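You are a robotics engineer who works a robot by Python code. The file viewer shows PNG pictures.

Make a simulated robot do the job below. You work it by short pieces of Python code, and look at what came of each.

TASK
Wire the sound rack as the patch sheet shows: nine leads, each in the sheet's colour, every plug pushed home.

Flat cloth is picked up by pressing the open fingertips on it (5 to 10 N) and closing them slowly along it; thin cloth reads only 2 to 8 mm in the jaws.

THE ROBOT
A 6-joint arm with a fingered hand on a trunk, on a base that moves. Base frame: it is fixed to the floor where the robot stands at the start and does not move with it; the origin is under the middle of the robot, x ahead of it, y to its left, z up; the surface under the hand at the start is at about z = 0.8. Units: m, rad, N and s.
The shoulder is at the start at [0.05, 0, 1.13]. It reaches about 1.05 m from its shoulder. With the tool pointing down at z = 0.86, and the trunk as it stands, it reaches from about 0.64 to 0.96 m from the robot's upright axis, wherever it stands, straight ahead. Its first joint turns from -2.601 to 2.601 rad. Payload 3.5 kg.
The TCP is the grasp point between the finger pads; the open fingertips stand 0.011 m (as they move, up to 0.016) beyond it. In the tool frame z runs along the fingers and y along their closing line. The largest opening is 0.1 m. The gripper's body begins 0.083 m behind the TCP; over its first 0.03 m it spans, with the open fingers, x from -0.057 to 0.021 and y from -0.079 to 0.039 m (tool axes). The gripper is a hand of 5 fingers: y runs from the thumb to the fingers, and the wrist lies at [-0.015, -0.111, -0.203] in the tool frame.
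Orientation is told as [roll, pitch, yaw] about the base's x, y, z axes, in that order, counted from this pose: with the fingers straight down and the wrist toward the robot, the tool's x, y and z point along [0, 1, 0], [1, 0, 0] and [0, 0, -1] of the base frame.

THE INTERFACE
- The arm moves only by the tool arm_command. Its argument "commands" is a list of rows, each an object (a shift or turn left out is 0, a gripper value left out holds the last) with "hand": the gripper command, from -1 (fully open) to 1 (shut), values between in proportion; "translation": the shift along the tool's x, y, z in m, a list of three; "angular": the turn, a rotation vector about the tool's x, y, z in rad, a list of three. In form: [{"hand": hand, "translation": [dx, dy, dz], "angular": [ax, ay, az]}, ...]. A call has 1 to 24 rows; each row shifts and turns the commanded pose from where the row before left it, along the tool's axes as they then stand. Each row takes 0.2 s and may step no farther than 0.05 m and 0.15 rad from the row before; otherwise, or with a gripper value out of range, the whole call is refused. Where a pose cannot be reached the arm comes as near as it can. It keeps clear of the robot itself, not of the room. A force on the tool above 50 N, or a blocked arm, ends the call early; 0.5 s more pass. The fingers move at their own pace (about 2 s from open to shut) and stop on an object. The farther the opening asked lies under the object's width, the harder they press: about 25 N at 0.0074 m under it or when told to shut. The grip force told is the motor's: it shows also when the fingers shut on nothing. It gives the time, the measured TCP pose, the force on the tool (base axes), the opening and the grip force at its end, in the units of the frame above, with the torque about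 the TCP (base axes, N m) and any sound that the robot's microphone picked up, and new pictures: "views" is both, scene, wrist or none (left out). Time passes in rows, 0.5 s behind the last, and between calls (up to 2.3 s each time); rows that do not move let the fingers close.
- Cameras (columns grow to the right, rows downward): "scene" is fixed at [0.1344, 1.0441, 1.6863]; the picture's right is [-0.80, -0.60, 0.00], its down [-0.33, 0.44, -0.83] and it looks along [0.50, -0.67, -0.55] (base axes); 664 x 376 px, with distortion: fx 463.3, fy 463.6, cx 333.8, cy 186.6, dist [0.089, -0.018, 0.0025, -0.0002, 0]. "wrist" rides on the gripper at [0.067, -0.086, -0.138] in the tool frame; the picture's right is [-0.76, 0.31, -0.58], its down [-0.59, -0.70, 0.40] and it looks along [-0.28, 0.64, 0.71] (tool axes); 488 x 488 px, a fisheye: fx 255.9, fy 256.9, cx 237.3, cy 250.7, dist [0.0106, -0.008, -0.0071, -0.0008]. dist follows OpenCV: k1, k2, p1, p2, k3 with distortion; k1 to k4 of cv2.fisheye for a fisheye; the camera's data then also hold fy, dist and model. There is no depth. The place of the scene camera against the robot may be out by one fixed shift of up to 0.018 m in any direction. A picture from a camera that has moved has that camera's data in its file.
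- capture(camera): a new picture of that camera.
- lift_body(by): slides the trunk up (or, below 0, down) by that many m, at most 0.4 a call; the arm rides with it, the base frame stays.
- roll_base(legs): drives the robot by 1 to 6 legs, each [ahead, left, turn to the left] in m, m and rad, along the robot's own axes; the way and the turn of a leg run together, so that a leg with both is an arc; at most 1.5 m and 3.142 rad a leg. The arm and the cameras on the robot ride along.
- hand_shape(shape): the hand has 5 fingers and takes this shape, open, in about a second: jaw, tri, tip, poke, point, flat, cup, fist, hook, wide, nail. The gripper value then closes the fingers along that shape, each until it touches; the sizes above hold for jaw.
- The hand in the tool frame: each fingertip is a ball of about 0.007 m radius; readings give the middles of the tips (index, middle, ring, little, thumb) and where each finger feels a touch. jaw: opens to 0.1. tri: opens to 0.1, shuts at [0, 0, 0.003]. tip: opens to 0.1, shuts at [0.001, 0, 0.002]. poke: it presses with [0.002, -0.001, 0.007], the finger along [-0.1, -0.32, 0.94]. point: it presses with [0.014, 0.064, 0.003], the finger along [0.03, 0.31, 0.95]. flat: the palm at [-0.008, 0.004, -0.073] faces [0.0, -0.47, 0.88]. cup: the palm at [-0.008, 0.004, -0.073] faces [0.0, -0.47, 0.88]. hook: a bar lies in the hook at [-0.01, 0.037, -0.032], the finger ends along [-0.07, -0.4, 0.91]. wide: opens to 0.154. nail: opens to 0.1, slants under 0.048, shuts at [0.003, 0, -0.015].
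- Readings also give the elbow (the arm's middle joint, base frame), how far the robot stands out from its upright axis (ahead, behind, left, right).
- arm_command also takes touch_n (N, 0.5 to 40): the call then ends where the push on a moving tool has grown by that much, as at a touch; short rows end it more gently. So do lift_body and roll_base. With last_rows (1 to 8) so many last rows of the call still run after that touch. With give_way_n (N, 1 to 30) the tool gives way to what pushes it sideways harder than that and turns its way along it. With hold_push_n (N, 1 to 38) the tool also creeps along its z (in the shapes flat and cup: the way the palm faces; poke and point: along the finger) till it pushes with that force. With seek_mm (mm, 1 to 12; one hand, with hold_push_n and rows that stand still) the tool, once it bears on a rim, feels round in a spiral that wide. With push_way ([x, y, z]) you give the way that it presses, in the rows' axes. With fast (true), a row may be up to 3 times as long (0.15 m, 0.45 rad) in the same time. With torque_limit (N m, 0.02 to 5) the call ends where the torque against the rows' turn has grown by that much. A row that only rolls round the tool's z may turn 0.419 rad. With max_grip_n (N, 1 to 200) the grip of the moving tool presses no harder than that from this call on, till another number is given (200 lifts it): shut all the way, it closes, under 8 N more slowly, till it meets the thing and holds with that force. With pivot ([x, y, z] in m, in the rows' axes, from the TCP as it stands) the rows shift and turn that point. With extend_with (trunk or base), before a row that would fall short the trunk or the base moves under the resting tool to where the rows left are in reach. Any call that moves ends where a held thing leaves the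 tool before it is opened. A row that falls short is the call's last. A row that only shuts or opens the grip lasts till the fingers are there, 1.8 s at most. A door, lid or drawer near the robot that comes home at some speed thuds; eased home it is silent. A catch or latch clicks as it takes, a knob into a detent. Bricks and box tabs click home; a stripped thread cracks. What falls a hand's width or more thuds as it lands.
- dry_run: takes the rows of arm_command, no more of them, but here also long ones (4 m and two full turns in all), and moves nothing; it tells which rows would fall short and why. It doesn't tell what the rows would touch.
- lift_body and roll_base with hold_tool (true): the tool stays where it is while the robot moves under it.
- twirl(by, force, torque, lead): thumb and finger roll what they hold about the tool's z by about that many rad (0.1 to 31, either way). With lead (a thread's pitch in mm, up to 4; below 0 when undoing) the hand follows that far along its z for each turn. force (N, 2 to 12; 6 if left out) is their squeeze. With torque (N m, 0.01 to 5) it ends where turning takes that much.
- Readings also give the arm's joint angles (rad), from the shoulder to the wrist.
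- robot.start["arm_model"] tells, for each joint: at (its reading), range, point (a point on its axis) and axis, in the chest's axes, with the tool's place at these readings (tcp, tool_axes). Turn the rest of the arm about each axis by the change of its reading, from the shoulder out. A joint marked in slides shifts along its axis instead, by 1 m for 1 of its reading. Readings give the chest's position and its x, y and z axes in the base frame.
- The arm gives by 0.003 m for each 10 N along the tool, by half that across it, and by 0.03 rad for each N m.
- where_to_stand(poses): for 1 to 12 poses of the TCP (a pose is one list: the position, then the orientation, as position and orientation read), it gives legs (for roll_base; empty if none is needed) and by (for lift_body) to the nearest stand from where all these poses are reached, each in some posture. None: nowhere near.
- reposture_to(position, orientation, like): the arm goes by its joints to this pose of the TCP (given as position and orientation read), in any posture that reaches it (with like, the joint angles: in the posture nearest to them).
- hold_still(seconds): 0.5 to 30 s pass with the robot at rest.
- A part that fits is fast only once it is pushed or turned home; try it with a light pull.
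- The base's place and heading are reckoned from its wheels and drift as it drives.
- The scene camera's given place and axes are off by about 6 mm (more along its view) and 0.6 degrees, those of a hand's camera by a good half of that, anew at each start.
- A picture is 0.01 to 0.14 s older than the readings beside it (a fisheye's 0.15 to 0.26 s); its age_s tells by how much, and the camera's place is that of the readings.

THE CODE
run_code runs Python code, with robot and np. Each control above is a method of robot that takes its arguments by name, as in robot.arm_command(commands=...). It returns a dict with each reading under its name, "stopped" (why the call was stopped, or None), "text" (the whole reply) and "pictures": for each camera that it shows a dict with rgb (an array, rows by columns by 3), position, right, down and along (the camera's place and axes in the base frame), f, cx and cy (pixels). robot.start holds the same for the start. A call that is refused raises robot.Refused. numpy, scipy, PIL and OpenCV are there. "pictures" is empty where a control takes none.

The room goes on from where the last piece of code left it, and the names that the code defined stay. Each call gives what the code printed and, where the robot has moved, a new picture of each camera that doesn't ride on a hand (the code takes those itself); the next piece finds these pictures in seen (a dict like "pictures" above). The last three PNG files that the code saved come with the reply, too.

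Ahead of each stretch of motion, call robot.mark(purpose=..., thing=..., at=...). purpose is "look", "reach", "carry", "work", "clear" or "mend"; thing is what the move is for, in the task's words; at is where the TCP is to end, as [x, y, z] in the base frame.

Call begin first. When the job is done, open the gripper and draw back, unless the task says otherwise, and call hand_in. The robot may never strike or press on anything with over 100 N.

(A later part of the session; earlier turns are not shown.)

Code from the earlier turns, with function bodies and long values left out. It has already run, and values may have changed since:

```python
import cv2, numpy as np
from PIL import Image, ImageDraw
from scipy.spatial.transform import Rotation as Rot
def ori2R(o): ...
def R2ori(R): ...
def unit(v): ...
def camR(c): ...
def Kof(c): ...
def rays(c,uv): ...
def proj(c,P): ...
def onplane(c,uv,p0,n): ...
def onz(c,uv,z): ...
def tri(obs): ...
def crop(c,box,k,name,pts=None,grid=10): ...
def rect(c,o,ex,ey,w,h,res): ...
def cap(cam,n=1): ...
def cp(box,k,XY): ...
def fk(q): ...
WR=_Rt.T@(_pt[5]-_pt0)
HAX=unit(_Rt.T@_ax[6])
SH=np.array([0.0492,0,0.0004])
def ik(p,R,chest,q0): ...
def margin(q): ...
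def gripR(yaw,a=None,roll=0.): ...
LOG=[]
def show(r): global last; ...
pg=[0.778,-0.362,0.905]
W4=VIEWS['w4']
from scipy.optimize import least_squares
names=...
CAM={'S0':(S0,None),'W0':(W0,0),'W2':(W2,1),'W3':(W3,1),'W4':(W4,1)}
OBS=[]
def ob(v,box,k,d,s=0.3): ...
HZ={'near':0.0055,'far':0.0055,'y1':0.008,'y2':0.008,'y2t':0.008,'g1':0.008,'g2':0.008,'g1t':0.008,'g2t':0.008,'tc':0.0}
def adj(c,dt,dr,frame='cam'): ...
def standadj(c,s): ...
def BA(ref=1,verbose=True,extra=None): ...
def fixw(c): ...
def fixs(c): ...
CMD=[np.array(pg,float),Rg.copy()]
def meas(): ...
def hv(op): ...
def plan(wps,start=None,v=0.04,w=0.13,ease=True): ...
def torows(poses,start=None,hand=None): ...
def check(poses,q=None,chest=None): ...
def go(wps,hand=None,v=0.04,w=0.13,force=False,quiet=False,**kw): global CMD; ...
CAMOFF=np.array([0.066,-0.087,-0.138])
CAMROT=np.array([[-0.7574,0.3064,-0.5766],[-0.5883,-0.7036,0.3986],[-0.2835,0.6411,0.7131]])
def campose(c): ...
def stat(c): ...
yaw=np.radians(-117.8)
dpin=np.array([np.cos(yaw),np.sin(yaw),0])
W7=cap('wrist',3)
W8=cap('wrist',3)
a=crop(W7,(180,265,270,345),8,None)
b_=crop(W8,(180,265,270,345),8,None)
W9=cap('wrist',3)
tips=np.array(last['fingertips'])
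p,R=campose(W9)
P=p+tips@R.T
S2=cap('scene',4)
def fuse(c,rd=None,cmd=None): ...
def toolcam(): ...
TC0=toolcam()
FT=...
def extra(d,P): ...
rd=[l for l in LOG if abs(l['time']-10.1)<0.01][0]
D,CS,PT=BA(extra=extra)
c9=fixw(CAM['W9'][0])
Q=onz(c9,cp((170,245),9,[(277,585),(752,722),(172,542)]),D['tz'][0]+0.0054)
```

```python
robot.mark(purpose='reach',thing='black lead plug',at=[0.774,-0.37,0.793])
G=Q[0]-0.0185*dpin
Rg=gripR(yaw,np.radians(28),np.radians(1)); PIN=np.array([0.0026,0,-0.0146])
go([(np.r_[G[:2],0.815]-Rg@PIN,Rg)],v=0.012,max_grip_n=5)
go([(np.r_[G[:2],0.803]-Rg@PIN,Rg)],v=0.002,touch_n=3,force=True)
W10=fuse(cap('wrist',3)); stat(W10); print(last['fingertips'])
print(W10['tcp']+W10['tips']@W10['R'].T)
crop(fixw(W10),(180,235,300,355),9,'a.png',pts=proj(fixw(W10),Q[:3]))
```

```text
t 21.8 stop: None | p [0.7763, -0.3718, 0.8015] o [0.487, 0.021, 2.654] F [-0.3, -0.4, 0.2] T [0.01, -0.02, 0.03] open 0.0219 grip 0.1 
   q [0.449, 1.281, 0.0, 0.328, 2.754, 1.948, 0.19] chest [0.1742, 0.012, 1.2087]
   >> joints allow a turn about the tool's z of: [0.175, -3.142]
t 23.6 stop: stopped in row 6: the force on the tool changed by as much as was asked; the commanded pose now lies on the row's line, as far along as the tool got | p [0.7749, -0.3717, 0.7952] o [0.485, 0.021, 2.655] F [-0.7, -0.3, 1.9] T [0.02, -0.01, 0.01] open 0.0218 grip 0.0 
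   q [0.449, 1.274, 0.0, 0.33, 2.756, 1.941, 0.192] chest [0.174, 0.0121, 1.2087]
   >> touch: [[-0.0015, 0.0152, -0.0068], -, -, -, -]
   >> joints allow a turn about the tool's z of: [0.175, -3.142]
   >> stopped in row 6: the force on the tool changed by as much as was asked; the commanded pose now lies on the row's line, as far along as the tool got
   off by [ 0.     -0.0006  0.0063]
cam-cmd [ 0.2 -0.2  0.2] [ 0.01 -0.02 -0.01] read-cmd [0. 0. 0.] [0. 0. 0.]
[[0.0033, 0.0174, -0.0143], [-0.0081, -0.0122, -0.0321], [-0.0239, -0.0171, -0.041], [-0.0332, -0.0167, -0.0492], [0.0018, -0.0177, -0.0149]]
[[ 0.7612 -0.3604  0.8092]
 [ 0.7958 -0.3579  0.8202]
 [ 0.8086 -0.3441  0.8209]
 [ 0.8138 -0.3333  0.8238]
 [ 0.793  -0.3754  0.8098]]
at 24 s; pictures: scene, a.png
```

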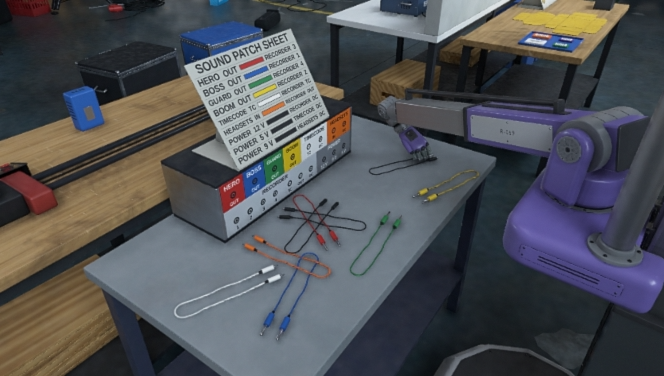

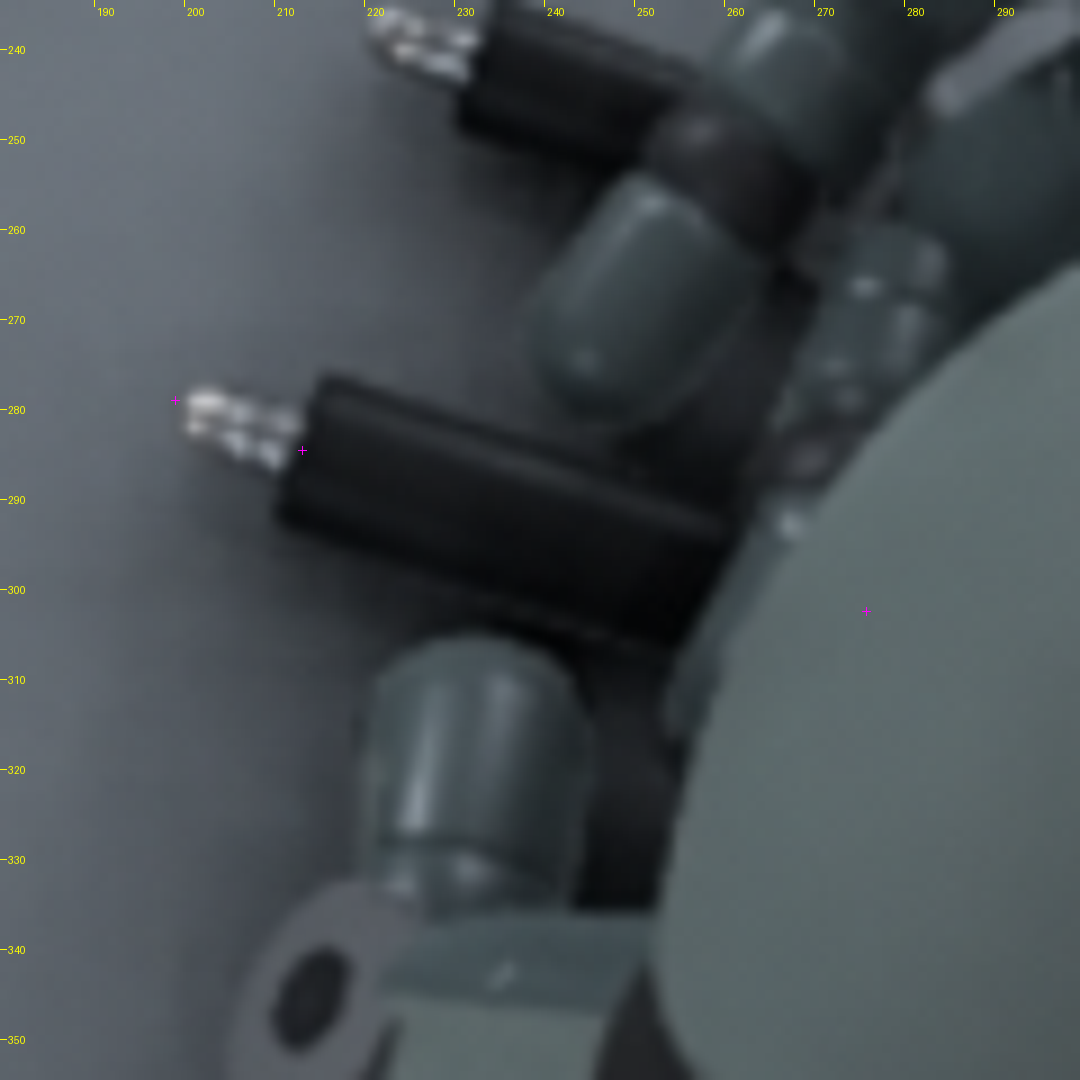

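```python
def down(R=None): 
    R=CMD[1] if R is None else R; return [float(x) for x in R.T@np.array([0,0,-1.])]
show(robot.arm_command(commands=[{},{},{'hand':1.0},{'hand':1.0},{'hand':1.0}],max_grip_n=5,hold_push_n=3,push_way=down())); print(last['fingertips'])
W11=fuse(cap('wrist',3)); stat(W11)
print(W11['tcp']+W11['tips']@W11['R'].T)
crop(fixw(W11),(180,235,300,355),9,'a.png',pts=proj(fixw(W11),Q[:3]))
```

```text
t 26.0 stop: None | p [0.7754, -0.3712, 0.7932] o [0.487, 0.024, 2.655] F [1.2, -1.0, 2.4] T [0.01, 0.0, 0.0] open 0.0066 grip 4.5 
   q [0.45, 1.271, 0.0, 0.33, 2.756, 1.937, 0.192] chest [0.1741, 0.0121, 1.2087]
   >> mean force: [0.18, -0.03, 2.29]
   >> touch: [[0.0034, 0.0063, -0.0147], -, -, -, [0.0024, -0.0058, -0.0131]]
   >> joints allow a turn about the tool's z of: [0.175, -3.142]
[[0.0039, 0.0103, -0.0159], [-0.0083, -0.0155, -0.0449], [-0.0227, -0.0197, -0.0511], [-0.032, -0.0175, -0.0603], [0.0029, -0.0115, -0.0148]]
cam-cmd [-0.4 -0.1 -1.4] [-0.16 -0.09 -0.06] read-cmd [ 0.5  0.5 -2. ] [-0.18 -0.1  -0.  ]
[[ 0.767  -0.3632  0.8094]
 [ 0.8007 -0.3536  0.8299]
 [ 0.8118 -0.3418  0.8288]
 [ 0.8157 -0.3296  0.8325]
 [ 0.7864 -0.3731  0.8085]]
at 26 s; pictures: scene, a.png
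```

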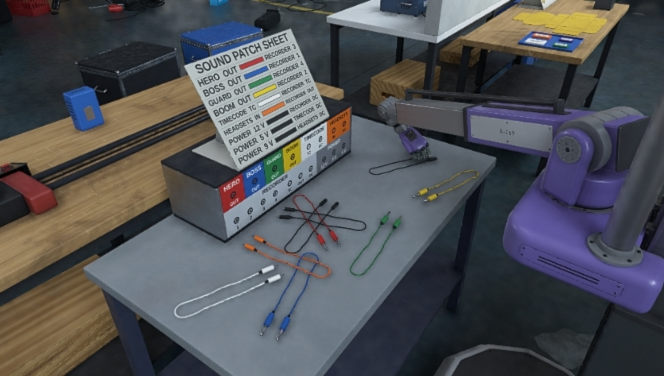

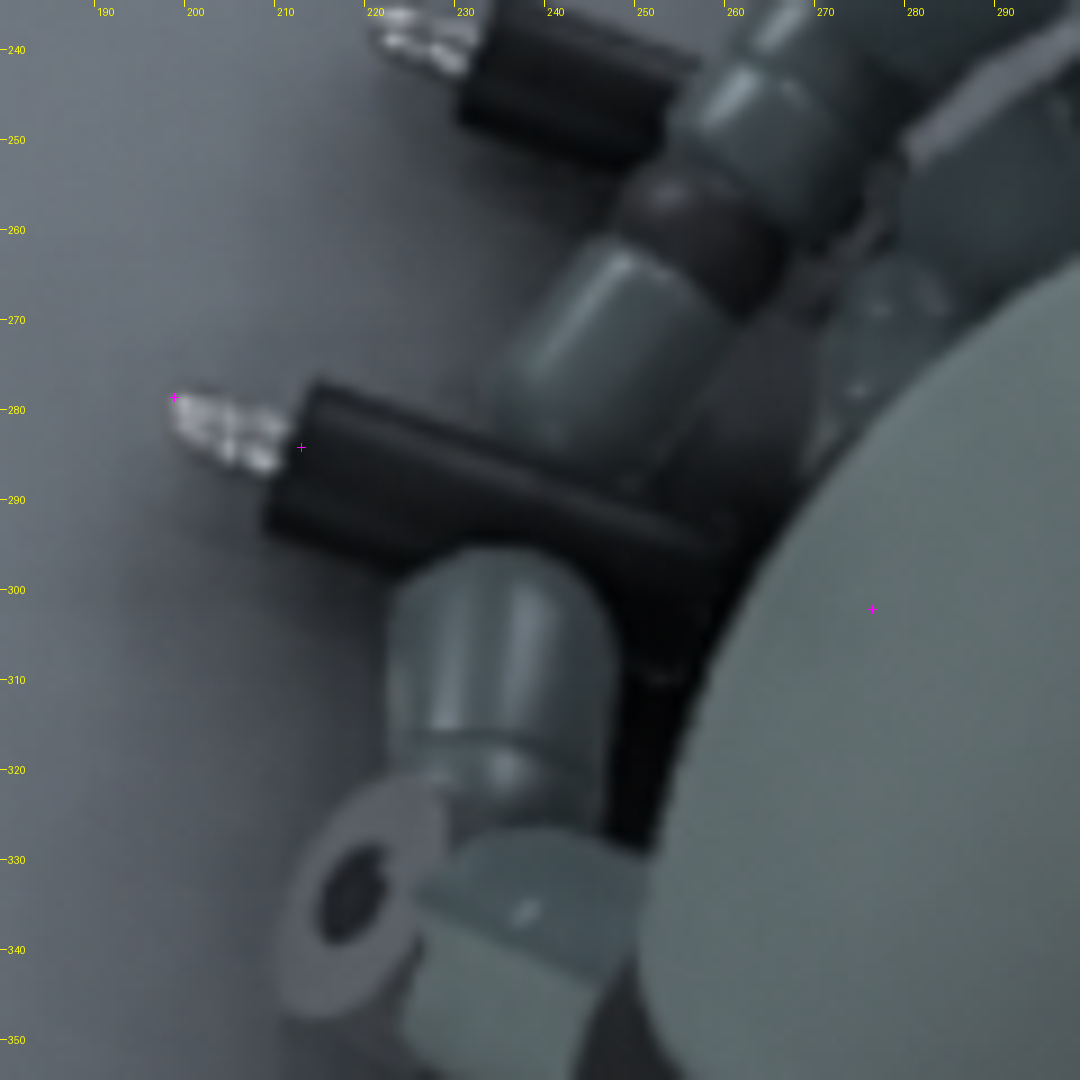

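```python
robot.mark(purpose='carry',thing='black lead plug to POWER 12 V',at=[0.985,-0.05,0.84])
CMD=[W11['tcp'],CMD[1]]
go([(CMD[0]+[0,0,0.04],gripR(yaw,np.radians(28),np.radians(3)))],v=0.008,force=True); print(last['fingertips'])
W12=fuse(cap('wrist',3)); stat(W12)
a=crop(W11,(185,255,275,335),8,None); b_=crop(W12,(185,255,275,335),8,None)
Image.fromarray(np.hstack([a,b_])).save('a.png')
```

```text
t 27.7 stop: None | p [0.7746, -0.3699, 0.8319] o [0.489, 0.05, 2.654] F [0.8, -0.1, -0.2] T [0.0, -0.01, 0.0] open 0.0064 grip 5.0 
   q [0.449, 1.319, 0.0, 0.314, 2.751, 1.96, 0.187] chest [0.1742, 0.0121, 1.2087]
   >> touch: [[0.003, 0.006, -0.0136], -, -, -, [0.002, -0.0058, -0.0146]]
   >> joints allow a turn about the tool's z of: [0.175, -3.142]
[[0.0039, 0.01, -0.0154], [-0.0081, -0.0166, -0.0458], [-0.0226, -0.0193, -0.0522], [-0.0323, -0.0168, -0.0608], [0.0029, -0.0115, -0.0148]]
cam-cmd [-0.3  1.2 -1.9] [ 0.11  0.15 -0.12] read-cmd [ 0.1  1.9 -1.9] [ 0.05  0.13 -0.14]
at 28 s; pictures: scene, a.png
```

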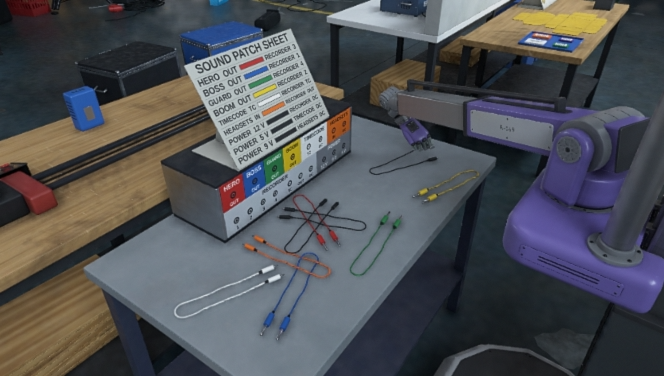

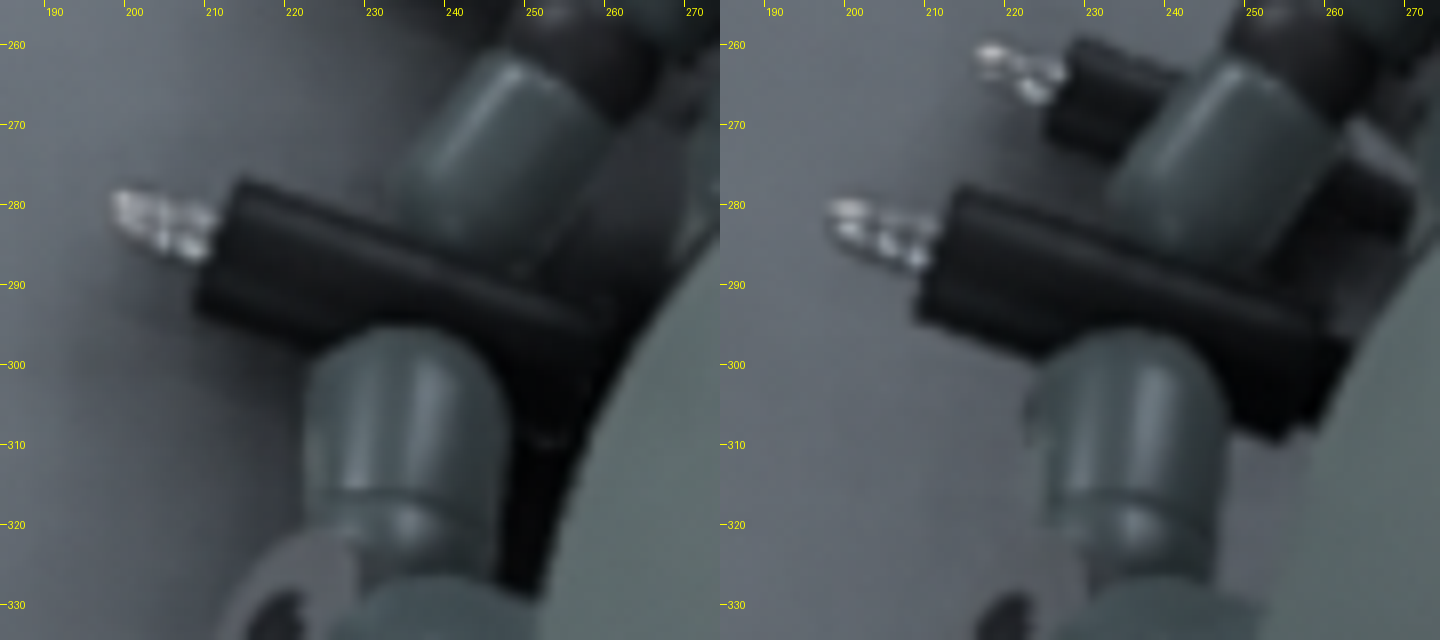

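```python
show(robot.arm_command(commands=[{'hand':1.0},{'hand':1.0},{'hand':1.0}],max_grip_n=15)); print(last['fingertips'])
W13=fuse(cap('wrist',3)); stat(W13)
a=crop(W12,(185,255,275,335),8,None); b_=crop(W13,(185,255,275,335),8,None)
Image.fromarray(np.hstack([a,b_])).save('a.png')
```

```text
t 28.6 stop: None | p [0.7745, -0.37, 0.8314] o [0.489, 0.048, 2.654] F [0.2, -0.5, -0.1] T [-0.02, 0.01, -0.02] open 0.0045 grip 14.5 
   q [0.449, 1.319, 0.0, 0.314, 2.751, 1.96, 0.187] chest [0.1742, 0.0121, 1.2087]
   >> mean force: [-0.12, 0.14, -0.24]
   >> touch: [[0.0032, 0.0049, -0.0136], -, -, -, [0.0033, -0.0053, -0.0134]]
   >> joints allow a turn about the tool's z of: [0.175, -3.142]
[[0.0041, 0.0094, -0.016], [-0.0081, -0.0145, -0.0485], [-0.023, -0.0192, -0.0559], [-0.0314, -0.0169, -0.0621], [0.0035, -0.0113, -0.0147]]
cam-cmd [-0.4  1.1 -2.3] [ 0.13  0.23 -0.12] read-cmd [-0.   1.8 -2.4] [ 0.1   0.23 -0.14]
at 29 s; pictures: scene, a.png
```

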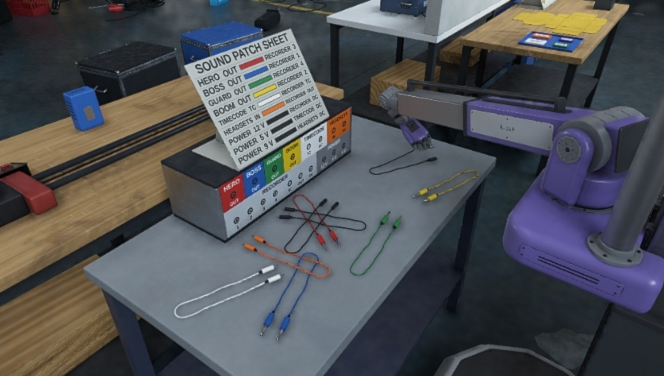

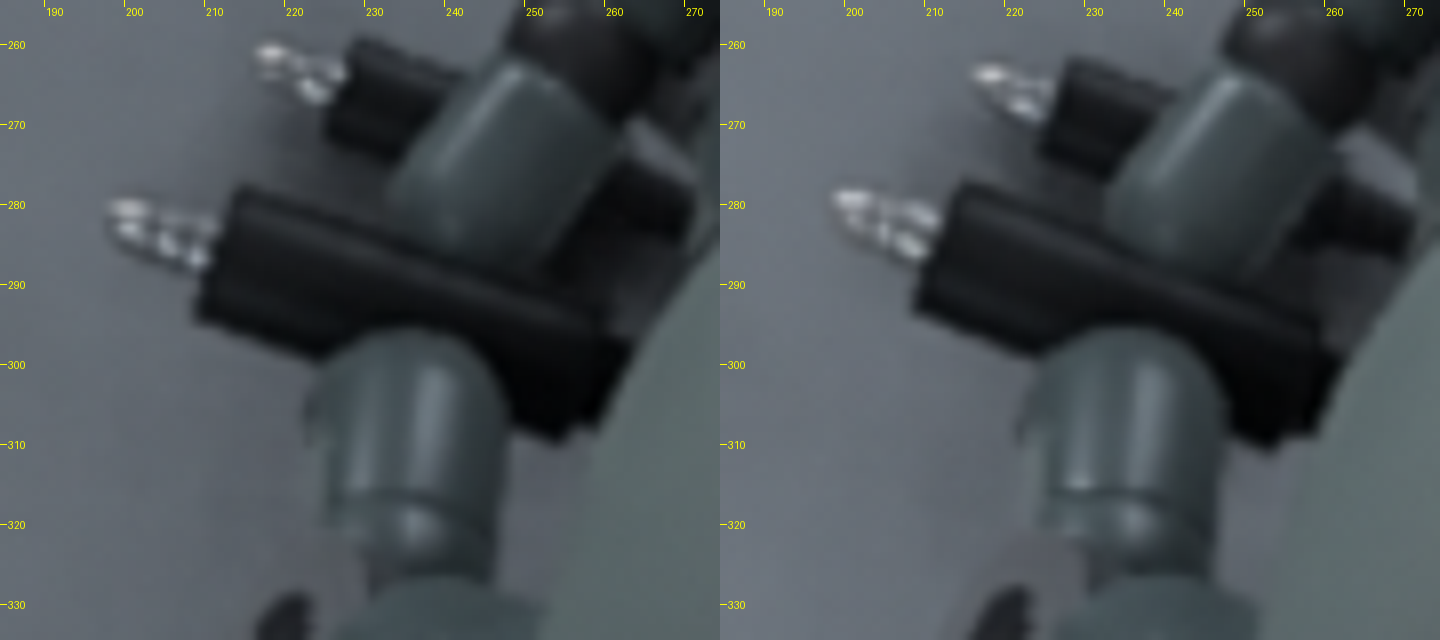

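```python
for nm,a,b_ in (('tr',(290.3,29),(264.3,45)),('br',cp((205,95),8,(996,163)),cp((5,55),6,(975,622))),('bl',cp((205,95),8,(270,600)),cp((5,55),6,(203,78))),('racktop',cp((205,95),8,(1172,92)),cp((5,55),6,(1280,872)))):
    print(nm,tri([(CS['S0'],a),(CS['W0'],b_)]))
print(onplane(CS['S0'],[cp((205,95),8,(160,1180)),cp((205,95),8,(90,745))],[1.0066,0,0],[1,0.029,0]))
from scipy.ndimage import map_coordinates, gaussian_filter
PL={'dc':dict(r=0.0055,L=0.032,Lp=0.0096,rp=0.00275),'jack':dict(r=0.008,L=0.032,Lp=0.027,rp=0.0032)}
def axdir(yaw,pitch,F): return F@np.array([np.cos(yaw)*np.cos(pitch),np.sin(yaw)*np.cos(pitch),np.sin(pitch)])
def silh(c,f,d,m,ss):
    """edge points at distance ss behind the body's front f, both sides"""
    A=f-np.outer(ss,d); v=A-c['position']; n=np.cross(d,v); n/=np.linalg.norm(n,axis=1,keepdims=True)
    return A+m['r']*n,A-m['r']*n
def edgefind(c,uv,nrm,rng):
    im=c['rgb'].astype(float); t=np.arange(-rng,rng+1e-9,0.25); out=[]; st=[]
    for p,n in zip(uv,nrm):
        tg=np.array([-n[1],n[0]]); pr=0
        for o in (-0.7,0,0.7):
            q=p+np.outer(t,n)+o*tg; pr=pr+np.stack([map_coordinates(im[:,:,k],[q[:,1],q[:,0]],order=3,prefilter=False,mode='nearest') for k in range(3)],1)/3
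        g=np.linalg.norm(np.gradient(pr,axis=0),axis=1)*4; i=int(np.argmax(g*np.exp(-0.5*(t/(rng*0.9))**2)))
        out.append(p+t[i]*n); st.append(g[i] if 0<i<len(t)-1 else 0)
    return np.array(out),np.array(st)
def drawplug(c,f,d,m,box,k,name=None,pts=None):
    im=crop(c,box,k,None,pts=pts); dr=ImageDraw.Draw(im); T=lambda P:[tuple((u-np.array(box[:2]).astype(int)+.5)*k) for u in proj(c,P)]
    a,b=silh(c,f,d,m,np.array([0,m['L']])); dr.line(T([a[0],a[1],b[1],b[0],a[0]]),fill=(0,255,0))
    a,b=silh(c,f,d,dict(r=m['rp']),np.array([0,-m['Lp']])); dr.line(T([a[0],a[1],b[1],b[0]]),fill=(0,255,255))
    if name: im.save(name)
    return im
def fitplug(c,m,F,ctr,s0,yaw0=0.,pit0=0.,sig=(0.001,0.001,0.05,0.05),sa=None,sb=None,rngs=(4,2.5,1.5),manual=None):
    """c camera; F frame (x along the plug, y left, z up); ctr a point on the axis; s0 its distance behind the front"""
    sa=np.linspace(0.002,m['L']-0.004,14) if sa is None else sa; sb=sa if sb is None else sb
    def st(x): d=axdir(x[3],x[4],F); return ctr+F@np.array([0,x[1],x[2]])+x[0]*d,d
    def model(x):
        f,d=st(x); a,_=silh(c,f,d,m,sa); _,b=silh(c,f,d,m,sb); e1,e2=silh(c,f,d,m,np.array([0.]))
        vv=unit(np.cross(e1[0]-f,d)); vv=vv*np.sign(vv@(c['position']-f))*(-1 if (c['position']-f)@d<0 else -1)
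        side=1 if (c['position']-f)@d<0 else -1
        fr=[f+w*(e1[0]-f)+side*(-vv)*m['r']*np.sqrt(1-w*w) for w in (-0.8,-0.68,0.68,0.8)]
        return proj(c,np.r_[a,b,fr])
    x=np.array([s0,0,0,yaw0,pit0]); x0=x.copy()
    pri=lambda x:np.r_[(x[0]-x0[0])/0.004,(x[1:]-x0[1:])/np.array(sig)]
    if manual is not None:
        x=least_squares(lambda x:np.r_[(proj(c,[st(x)[0],st(x)[0]+m['Lp']*st(x)[1]])-np.array(manual)).ravel()/0.7,pri(x)],x,x_scale=[.001]*3+[.02]*2).x
    for rg in rngs:
        uv=model(x); f,d=st(x); t=unit(proj(c,[f])[0]-proj(c,[f-0.02*d])[0]); n=np.array([-t[1],t[0]])
        N=np.array([n]*(len(sa)+len(sb))+[t]*4); e,g=edgefind(c,uv,N,rg); w=np.clip(g/8,0,1)
        s=least_squares(lambda x:np.r_[w*((model(x)-e)*N).sum(1)/0.6,pri(x)],x,x_scale=[.001]*3+[.02]*2,loss='soft_l1'); x=s.x
    f,d=st(x); print('fit: front %.1f mm ahead, off left/up %.1f %.1f mm, yaw %.1f pitch %.1f deg, rms %.2f px'%(x[0]*1e3,x[1]*1e3,x[2]*1e3,*np.degrees(x[3:]),np.sqrt(np.mean((w*((model(x)-e)*N).sum(1))**2))))
    return f,d,e
def touches(r=None):
    import re
    l=[l for l in (r or last)['text'].split('\n') if l.startswith('touch')]
    if not l: return [None]*5
    return eval(re.sub(r'-(?=\s*[,\]])','None',l[0].split(':',1)[1]))
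def tcam(c):
    t=fixw(TC0); t['rgb']=c['rgb']; return t
F=W11['R'].T@Rot.from_euler('z',yaw).as_matrix()
t=touches(); ctr=(np.array(t[0])+t[4])/2; m=PL['dc']
f,d,e=fitplug(tcam(W13),m,F,ctr,0.0185,sa=np.linspace(0.002,0.029,12),sb=np.r_[np.linspace(0.002,0.009,5),0.028,0.030]); drawplug(tcam(W13),f,d,m,(190,265,270,325),12,'a.png',e)
print(f,d)
f1,d1,e=fitplug(tcam(W10),m,F,W10['R'].T@(np.r_[G[:2],0.8057]-W10['tcp']),0.0185,sig=(0.003,0.0005,0.1,0.005),sa=np.linspace(0.002,0.027,12)); drawplug(tcam(W10),f1,d1,m,(190,265,270,325),12,'b.png',e)
print(f1,d1)
```

```text
tr (array([ 1.159 , -0.0803,  1.261 ]), [array([-0. , -0.7]), array([-0.9,  0.5])])
br (array([ 1.0101, -0.0859,  1.003 ]), [array([0.2, 0.2]), array([ 0.2, -0.4])])
bl (array([0.9989, 0.3351, 1.0031]), [array([-0.2, -0.2]), array([-0.2,  0.3])])
racktop (array([ 1.0186, -0.2216,  0.9873]), [array([-0.4, -0.7]), array([-0.9,  1.1])])
[[0.9944 0.4213 0.8048]
 [0.9944 0.4196 0.9902]]
fit: front 16.8 mm ahead, off left/up 1.7 -0.1 mm, yaw -0.7 pitch 1.0 deg, rms 0.37 px
[ 0.0182 -0.0017 -0.0058] [0.8922 0.0089 0.4515]
fit: front 18.7 mm ahead, off left/up -0.2 0.1 mm, yaw -0.9 pitch 0.0 deg, rms 0.53 px
[ 0.0168  0.0011 -0.003 ] [0.884  0.0139 0.4673]
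at 29 s; pictures: a.png, b.png
```

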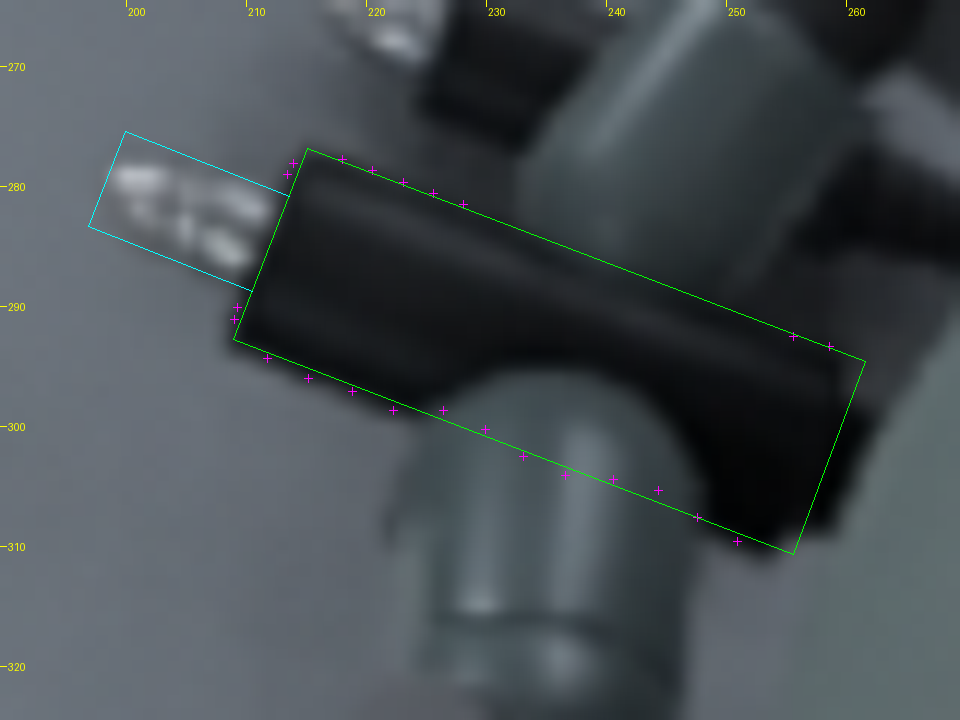

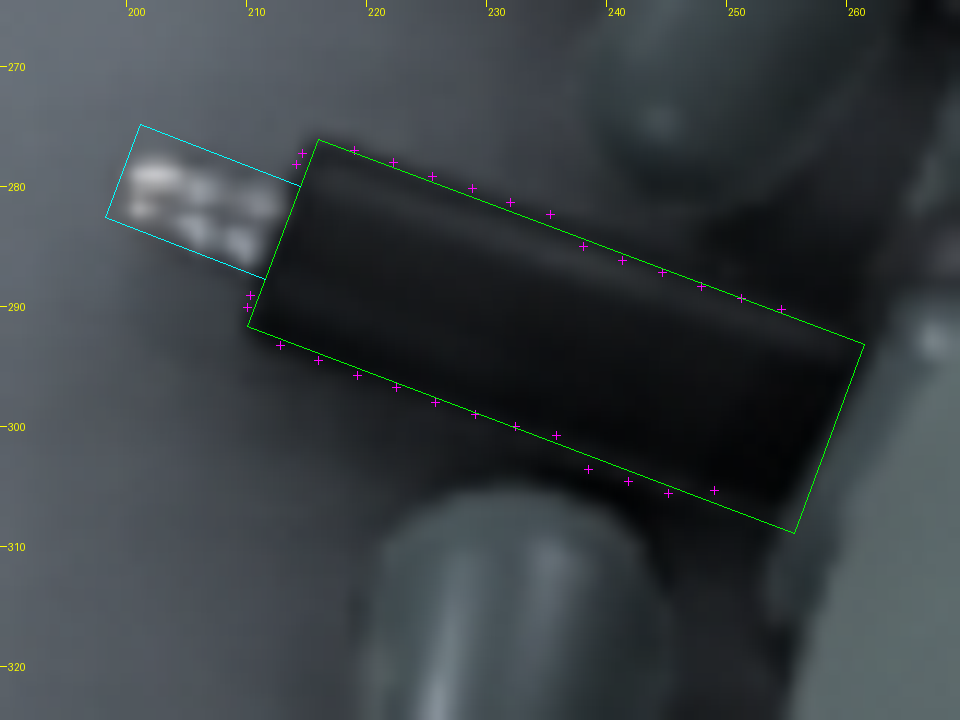

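```python
PL['dc'].update(r=0.0059,L=0.0305,Lp=0.0095)
def rackframe():
    a=D['rack'][1]; return np.array([np.cos(a),np.sin(a),0]),np.array([-np.sin(a),np.cos(a),0])
def clear(p,R,chest=None):
    """least gap of wrist, hand base, camera and forearm to the rack and the sheet"""
    chest=np.array(last['chest position'] if chest is None else chest); n,l=rackframe(); o=np.array([D['rack'][0],0,0]); out={}
    w=p+R@WR; sh=chest+SH; u=unit(w-sh)
    S={'wrist':(w,0.05),'base':(w+0.06*R@HAX,0.045),'cam':(p+R@np.array([0.070,-0.094,-0.146]),0.017),'fore':(w-0.09*u,0.075),'palm':(p+R@np.array([-0.017,-0.02,-0.095]),0.045),'kn':(p+R@np.array([-0.035,0.025,-0.06]),0.025)}
    for k,(c,r) in S.items():
        x,y,z=(c-o)@n,(c-o)@l,c[2]; y+=0.029
        d1=np.linalg.norm([max(0,-x,x-0.23),max(0,-0.222+0.029-y,y-0.421-0.029),max(0,z-0.99)])
        t=np.clip(x*0.5+(z-1.003)*0.866,0,0.3); d2=np.linalg.norm([x-0.5*t,z-1.003-0.866*t,max(0,-0.086+0.029-y,y-0.335-0.029)])
        out[k]=min(d1,d2)-r
    return out
def clearpath(poses):
    cs=[clear(p,R) for p,R in poses]; return {k:round(min(c[k] for c in cs),3) for k in cs[0]}
def insR(d,roll=0.,pitch=0.):
    """tool orientation that lays the plug axis d (tool frame) along the rack normal"""
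    n,l=rackframe(); d=unit(d); y=np.array([0,-1.,0]); y=unit(y-d*(y@d)); Ft=np.array([d,y,np.cross(d,y)]).T
    Fw=np.array([n,l,[0,0,1]]).T@Rot.from_euler('yx',[-pitch,roll]).as_matrix(); return Fw@Ft.T
f,d,e=fitplug(tcam(W13),m:=PL['dc'],F,ctr,0.0185,sb=np.linspace(0.002,0.029,12),sa=np.r_[np.linspace(0.002,0.009,5),0.028,0.0295])
tip=f+m['Lp']*d; print(tip,d)
n,l=rackframe(); Ri=insR(d); S=PT['P12']; pre=S-0.06*n-Ri@tip
wps=[(np.array([0.765,-0.26,0.855]),gripR(np.radians(-65),np.radians(28))),(np.array([0.83,-0.09,0.855]),gripR(np.radians(-10),np.radians(28))),(pre,Ri)]
poses=plan(wps,v=0.035,w=0.12); print(len(poses),check(poses),clearpath(poses),clear(S-Ri@f,Ri))
go(wps,v=0.035,w=0.12)
W14=fuse(cap('wrist',3),cmd=CMD[0]); stat(W14)
crop(fixw(W14),(0,0,488,488),2,'a.png',grid=50,pts=proj(fixw(W14),[PT[k] for k in names]))
S3=cap('scene',4); crop(S3,(280,90,400,200),9,'b.png',pts=proj(fixs(S3),[W14['position'],W14['tcp']]))
```

```text
fit: front 16.8 mm ahead, off left/up 1.6 -0.6 mm, yaw -1.1 pitch 0.7 deg, rms 0.11 px
[ 0.0264 -0.0014 -0.0009] [0.8897 0.0161 0.4562]
20 (array([2.1306, 0.5728, 0.0268, 0.1418, 0.066 , 1.999 ]), np.float64(0.07962625080041838), array([-0.0686,  1.2497,  0.    ,  0.1442,  2.3172,  0.9812, -1.003 ])) {'wrist': np.float64(0.073), 'base': np.float64(0.117), 'cam': np.float64(0.072), 'fore': np.float64(0.117), 'palm': np.float64(0.097), 'kn': np.float64(0.116)} {'wrist': np.float64(0.0715408025648946), 'base': np.float64(0.05375587373292884), 'cam': np.float64(0.0025367447479519856), 'fore': np.float64(0.13530082361408147), 'palm': np.float64(0.027289826796617372), 'kn': np.float64(0.04661072673784051)}
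t 33.6 stop: None | p [0.9259, -0.0533, 0.8371] o [0.472, 0.001, -1.528] F [0.2, -0.4, -0.1] T [0.03, -0.02, 0.01] open 0.0034 grip 15.1 
   q [-0.07, 1.251, 0.0, 0.145, 2.32, 0.986, -1.004] chest [0.1743, 0.0134, 1.2081]
   >> touch: [[0.0043, 0.0046, -0.0145], -, -, -, [0.0032, -0.0054, -0.0102]]
   >> joints allow a turn about the tool's z of: [1.047, -1.222]
cam-cmd [ 0.9  0.1 -0.7] [ 0.02  0.16 -0.18] read-cmd [ 0.7  0.3 -1.3] [ 0.05  0.11 -0.14]
at 34 s; pictures: scene, a.png, b.png
```

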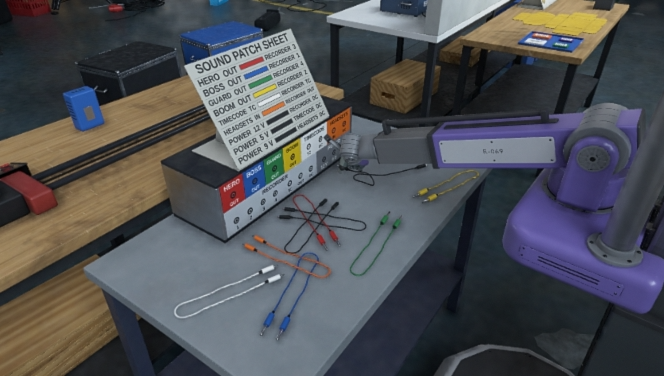

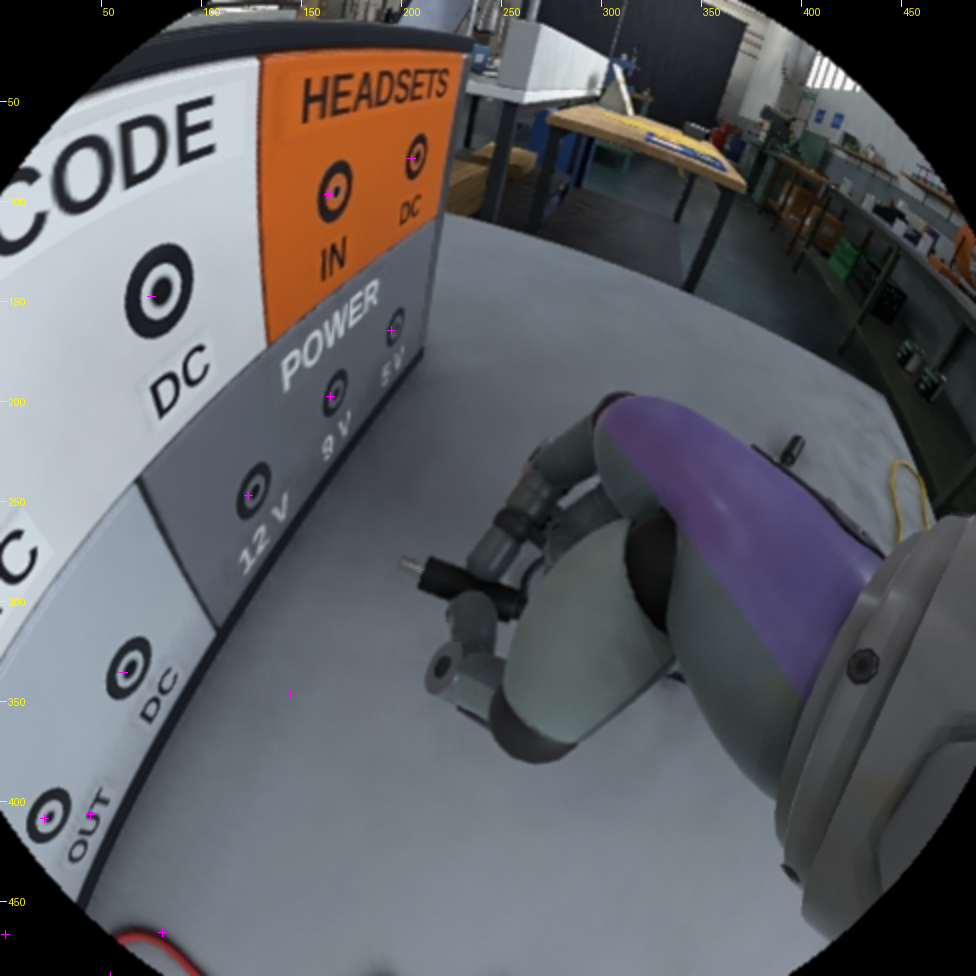

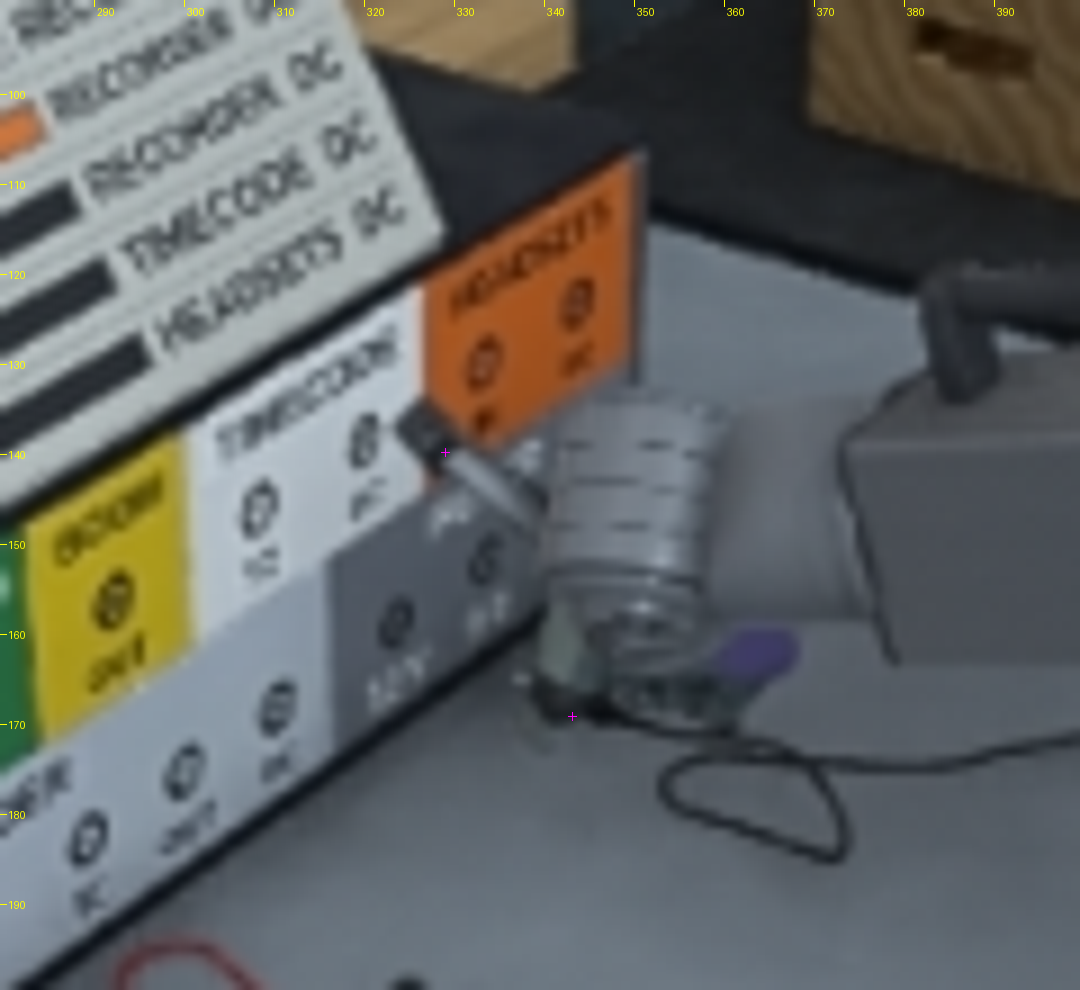

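```python
def findsock(c,P0,search=0.005,dbg=None):
    n,l=rackframe(); res=0.0002; H=0.017
    o=P0+l*H+np.array([0,0,H]); im=rect(c,o,-l,(0,0,-1),2*H,2*H,res).astype(float); g=im.max(2); g=np.log(g+15)
    ctr=np.array([H/res,H/res]); ang=np.linspace(0,2*np.pi,48,endpoint=False); U=np.stack([np.cos(ang),np.sin(ang)],1)
    gs=gaussian_filter(g,1.5); samp=lambda cc,r: map_coordinates(gs,[cc[1]+U[:,1]*r/res,cc[0]+U[:,0]*r/res],order=1,mode='nearest')
    def score(cc): return np.mean(np.clip(samp(cc,RING+0.0012)-samp(cc,RING-0.0012),-0.2,0.5))
    k=int(search/res); best=max(((score(ctr+[i,j]),i,j) for i in range(-k,k+1,2) for j in range(-k,k+1,2))); cc=ctr+best[1:]
    rs=np.arange(RING-0.002,RING+0.002,0.00005)
    for it in range(3):
        pr=np.stack([samp(cc,r) for r in rs],1); lin=np.exp(pr); gr=np.gradient(lin,axis=1); i=gr.argmax(1); E=cc+U*(rs[i]/res)[:,None]; w=np.clip(gr.max(1)/np.median(gr.max(1)),0,1)
        s=least_squares(lambda x:w*(np.linalg.norm(E-x[:2],axis=1)-x[2]),[*cc,RING/res],loss='cauchy',f_scale=1.0); cc=s.x[:2]
    P=o-l*cc[0]*res-np.array([0,0,cc[1]*res])
    if dbg is not None:
        v=np.ascontiguousarray(im.astype(np.uint8)); cv2.circle(v,(int(cc[0]*16),int(cc[1]*16)),int(s.x[2]*16),(255,0,255),1,cv2.LINE_AA,4); cv2.circle(v,(int(cc[0]*16),int(cc[1]*16)),16,(0,255,0),1,cv2.LINE_AA,4); dbg.append(v)
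    return P,proj(c,P)[0],s.x[2]*res,best[0],np.median(np.abs(s.fun))*res
RING=0.0095
c=fixw(W14); dbg=[]; FS={}
for k in ['T_DC','H_IN','H_DC','R_OUT','R_DC','P12','Pb','Pc']:
    FS[k]=findsock(c,PT[k],dbg=dbg); print(k,((FS[k][0]-PT[k])*1000).round(1),np.round(FS[k][2:],4))
Image.fromarray(np.vstack([np.hstack(dbg[:4]),np.hstack(dbg[4:])])).resize((1360,680)).save('a.png')
t=touches(); ctr=(np.array(t[0])+t[4])/2; print(last['fingertips'])
SA=np.r_[np.linspace(0.002,0.009,5),0.028,0.0295]; SB=np.linspace(0.002,0.029,12)
f,d,e=fitplug(tcam(W14),m,F,ctr,0.017,sb=SB,sa=SA); drawplug(tcam(W14),f,d,m,(190,265,270,325),12,'b.png',e); print(f,d)
```

```text
T_DC [ 0.1 -3.  -0.4] [0.011  0.4779 0.    ]
H_IN [ 0.1 -4.5 -0.3] [0.0109 0.5    0.0001]
H_DC [ 0.2 -5.2 -0.2] [0.0108 0.4057 0.0002]
R_OUT [ 0.  -1.2 -1.9] [0.011  0.4752 0.0001]
R_DC [ 0.1 -2.3 -1.7] [0.0109 0.4798 0.0001]
P12 [ 0.1 -3.5 -1.4] [0.0109 0.378  0.0001]
Pb [ 0.1 -4.4 -1.2] [0.0109 0.3393 0.0002]
Pc [ 0.2 -5.3 -1.1] [0.0109 0.2494 0.0002]
[[0.0039, 0.0086, -0.0159], [-0.0081, -0.0145, -0.0485], [-0.023, -0.0192, -0.0559], [-0.0314, -0.0169, -0.0621], [0.0022, -0.0108, -0.0156]]
fit: front 16.1 mm ahead, off left/up 1.0 -1.7 mm, yaw -1.2 pitch 0.8 deg, rms 0.33 px
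[ 0.0173 -0.001  -0.0035] [0.8901 0.0178 0.4554]
at 34 s; pictures: a.png, b.png
```

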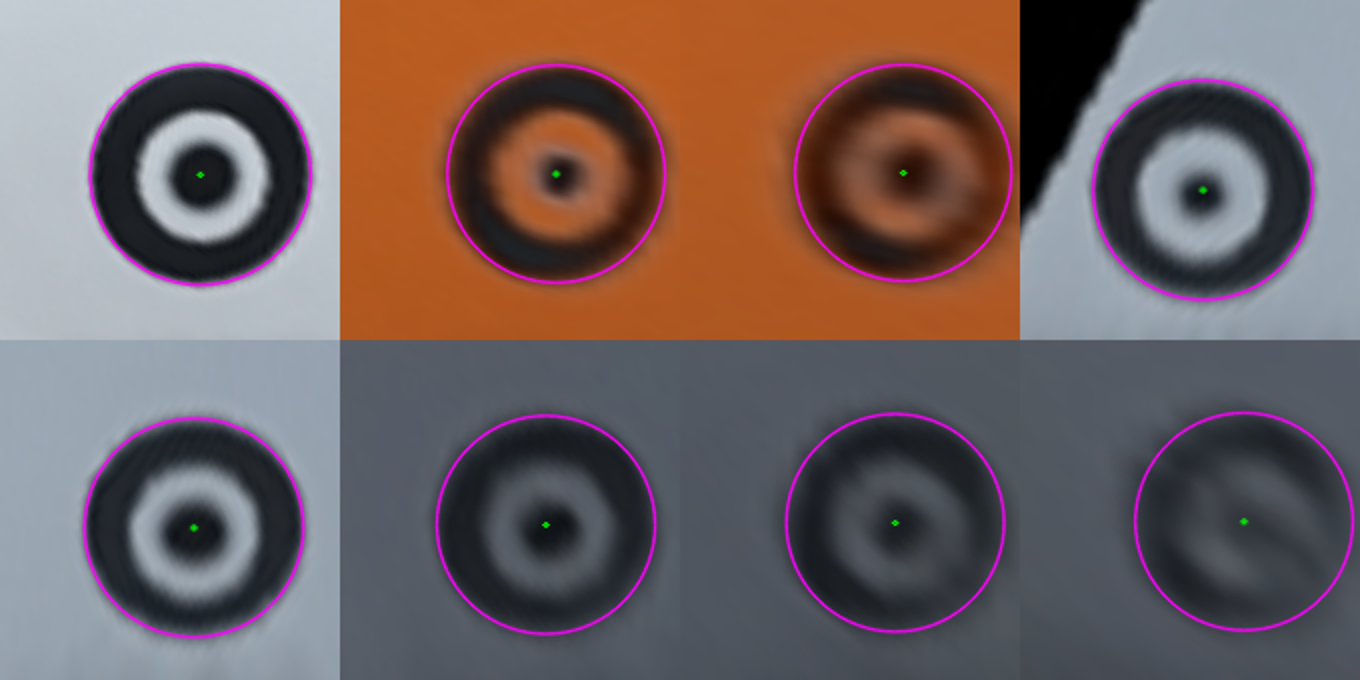

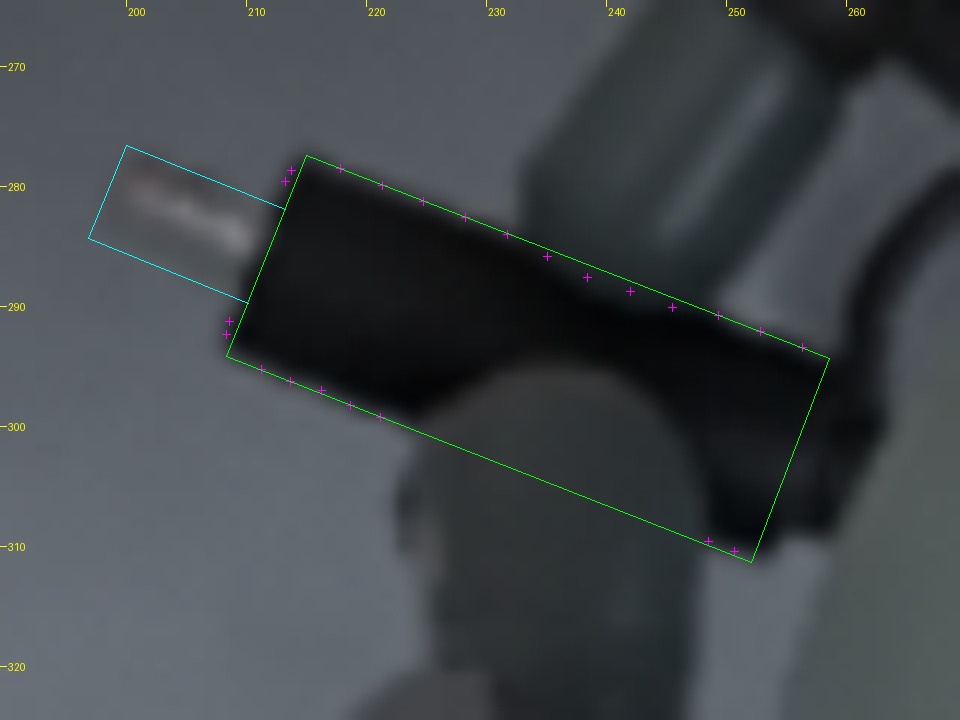

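```python
RING=0.0109
CAM['W14']=(W14,1); CAM['W10']=(W10,1)
for k,v in FS.items(): OBS.append(('W14',k,v[1],0.2 if k not in('Pc','H_DC') else 0.35))
OBS.append(('W10','far',proj(tcam(W10),[f1-0.0152*d1])[0],0.4))
OBS.append(('W9','far',cp((170,245),9,(277,585))+ (proj(c9,[Q[0]-0.01525*dpin])[0]-proj(c9,[Q[0]])[0]),0.6))
def extra(d,P):
    c=adj(TC0,d['he'][:3],d['he'][3:]); return np.r_[((proj(c,[f[0] for f in FT])-np.array([f[1] for f in FT]))/2.5).ravel(),(d['tz'][0]-0.8003)/0.0007]
HZ['near']=HZ['far']=0.006
D,CS,PT=BA(extra=extra)
print(D['vw'].reshape(-1,6)*1000)
f,d,e=fitplug(tcam(W14),m,F,np.array([0.0033,-0.0004,-0.0128]),0.017,sb=SB,sa=SA,sig=(0.001,0.0007,0.05,0.05)); print(f,d)
tip=f+m['Lp']*d
pw=W14['tcp']+W14['R']@tip
print(pw,PT['P12'],proj(CS['S0'],[pw]))
crop(S3,(330,155,355,180),30,'a.png',pts=proj(CS['S0'],[pw,W14['tcp']+W14['R']@f,W14['tcp']+W14['R']@(f-0.0305*d)]),grid=5)
```

```text
he [ 0.0016 -0.0006 -0.0001 -0.      0.0019 -0.    ] +- [0.0006 0.0007 0.0011 0.0017 0.0019 0.002 ]
sc [ 0.0031 -0.0162 -0.0139  0.007   0.0041  0.0105] +- [0.0051 0.0039 0.0042 0.0021 0.0036 0.0033]
rack [1.0054 0.032  0.9389 0.8513] +- [0.0007 0.0028 0.0011 0.0012]
tz [0.8002] +- [0.0007]
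st [-0.0026  0.0008 -0.0012] +- [0.0011 0.0009 0.0014]
sy [ 0.3645  0.2803  0.1953  0.111   0.0305 -0.0331 -0.1087 -0.1724  0.3665  0.3119  0.2569  0.2025  0.133   0.0785  0.0237 -0.051  -0.1108 -0.1705]
S0 27 0.14 0.6; W0 26 0.14 0.6; W2 18 0.14 0.46; W3 17 0.25 0.67; W4 9 0.66 1.5; W9 1 0.23 0.25; W14 8 0.05 0.13; W10 1 0.12 0.16; 
[[-0.0095  0.003   0.1682  0.2067 -0.074  -0.0029]
 [-1.5751 -0.362   0.4622 -0.8912  0.4237  0.9392]
 [ 0.4174 -0.0752 -0.5514 -0.0528 -0.6531 -0.1667]
 [ 0.1772 -0.6736 -0.2522 -0.8036 -0.1841 -0.3175]
 [-0.1777  0.1989  0.0958  0.0944  0.0985 -0.0251]
 [ 0.2537  0.2881 -0.0346  0.3835  0.0181 -0.0825]
 [-0.0659  0.4858  0.1197  0.1419  0.0472 -0.0629]]
fit: front 16.7 mm ahead, off left/up 1.9 -1.1 mm, yaw -1.3 pitch 0.6 deg, rms 0.38 px
[ 0.0176 -0.002  -0.0041] [0.8885 0.0208 0.4584]
[ 0.9493 -0.0508  0.8493] [ 1.007  -0.051   0.8513] [[336.7005 164.5146]]
at 34 s; pictures: a.png
```

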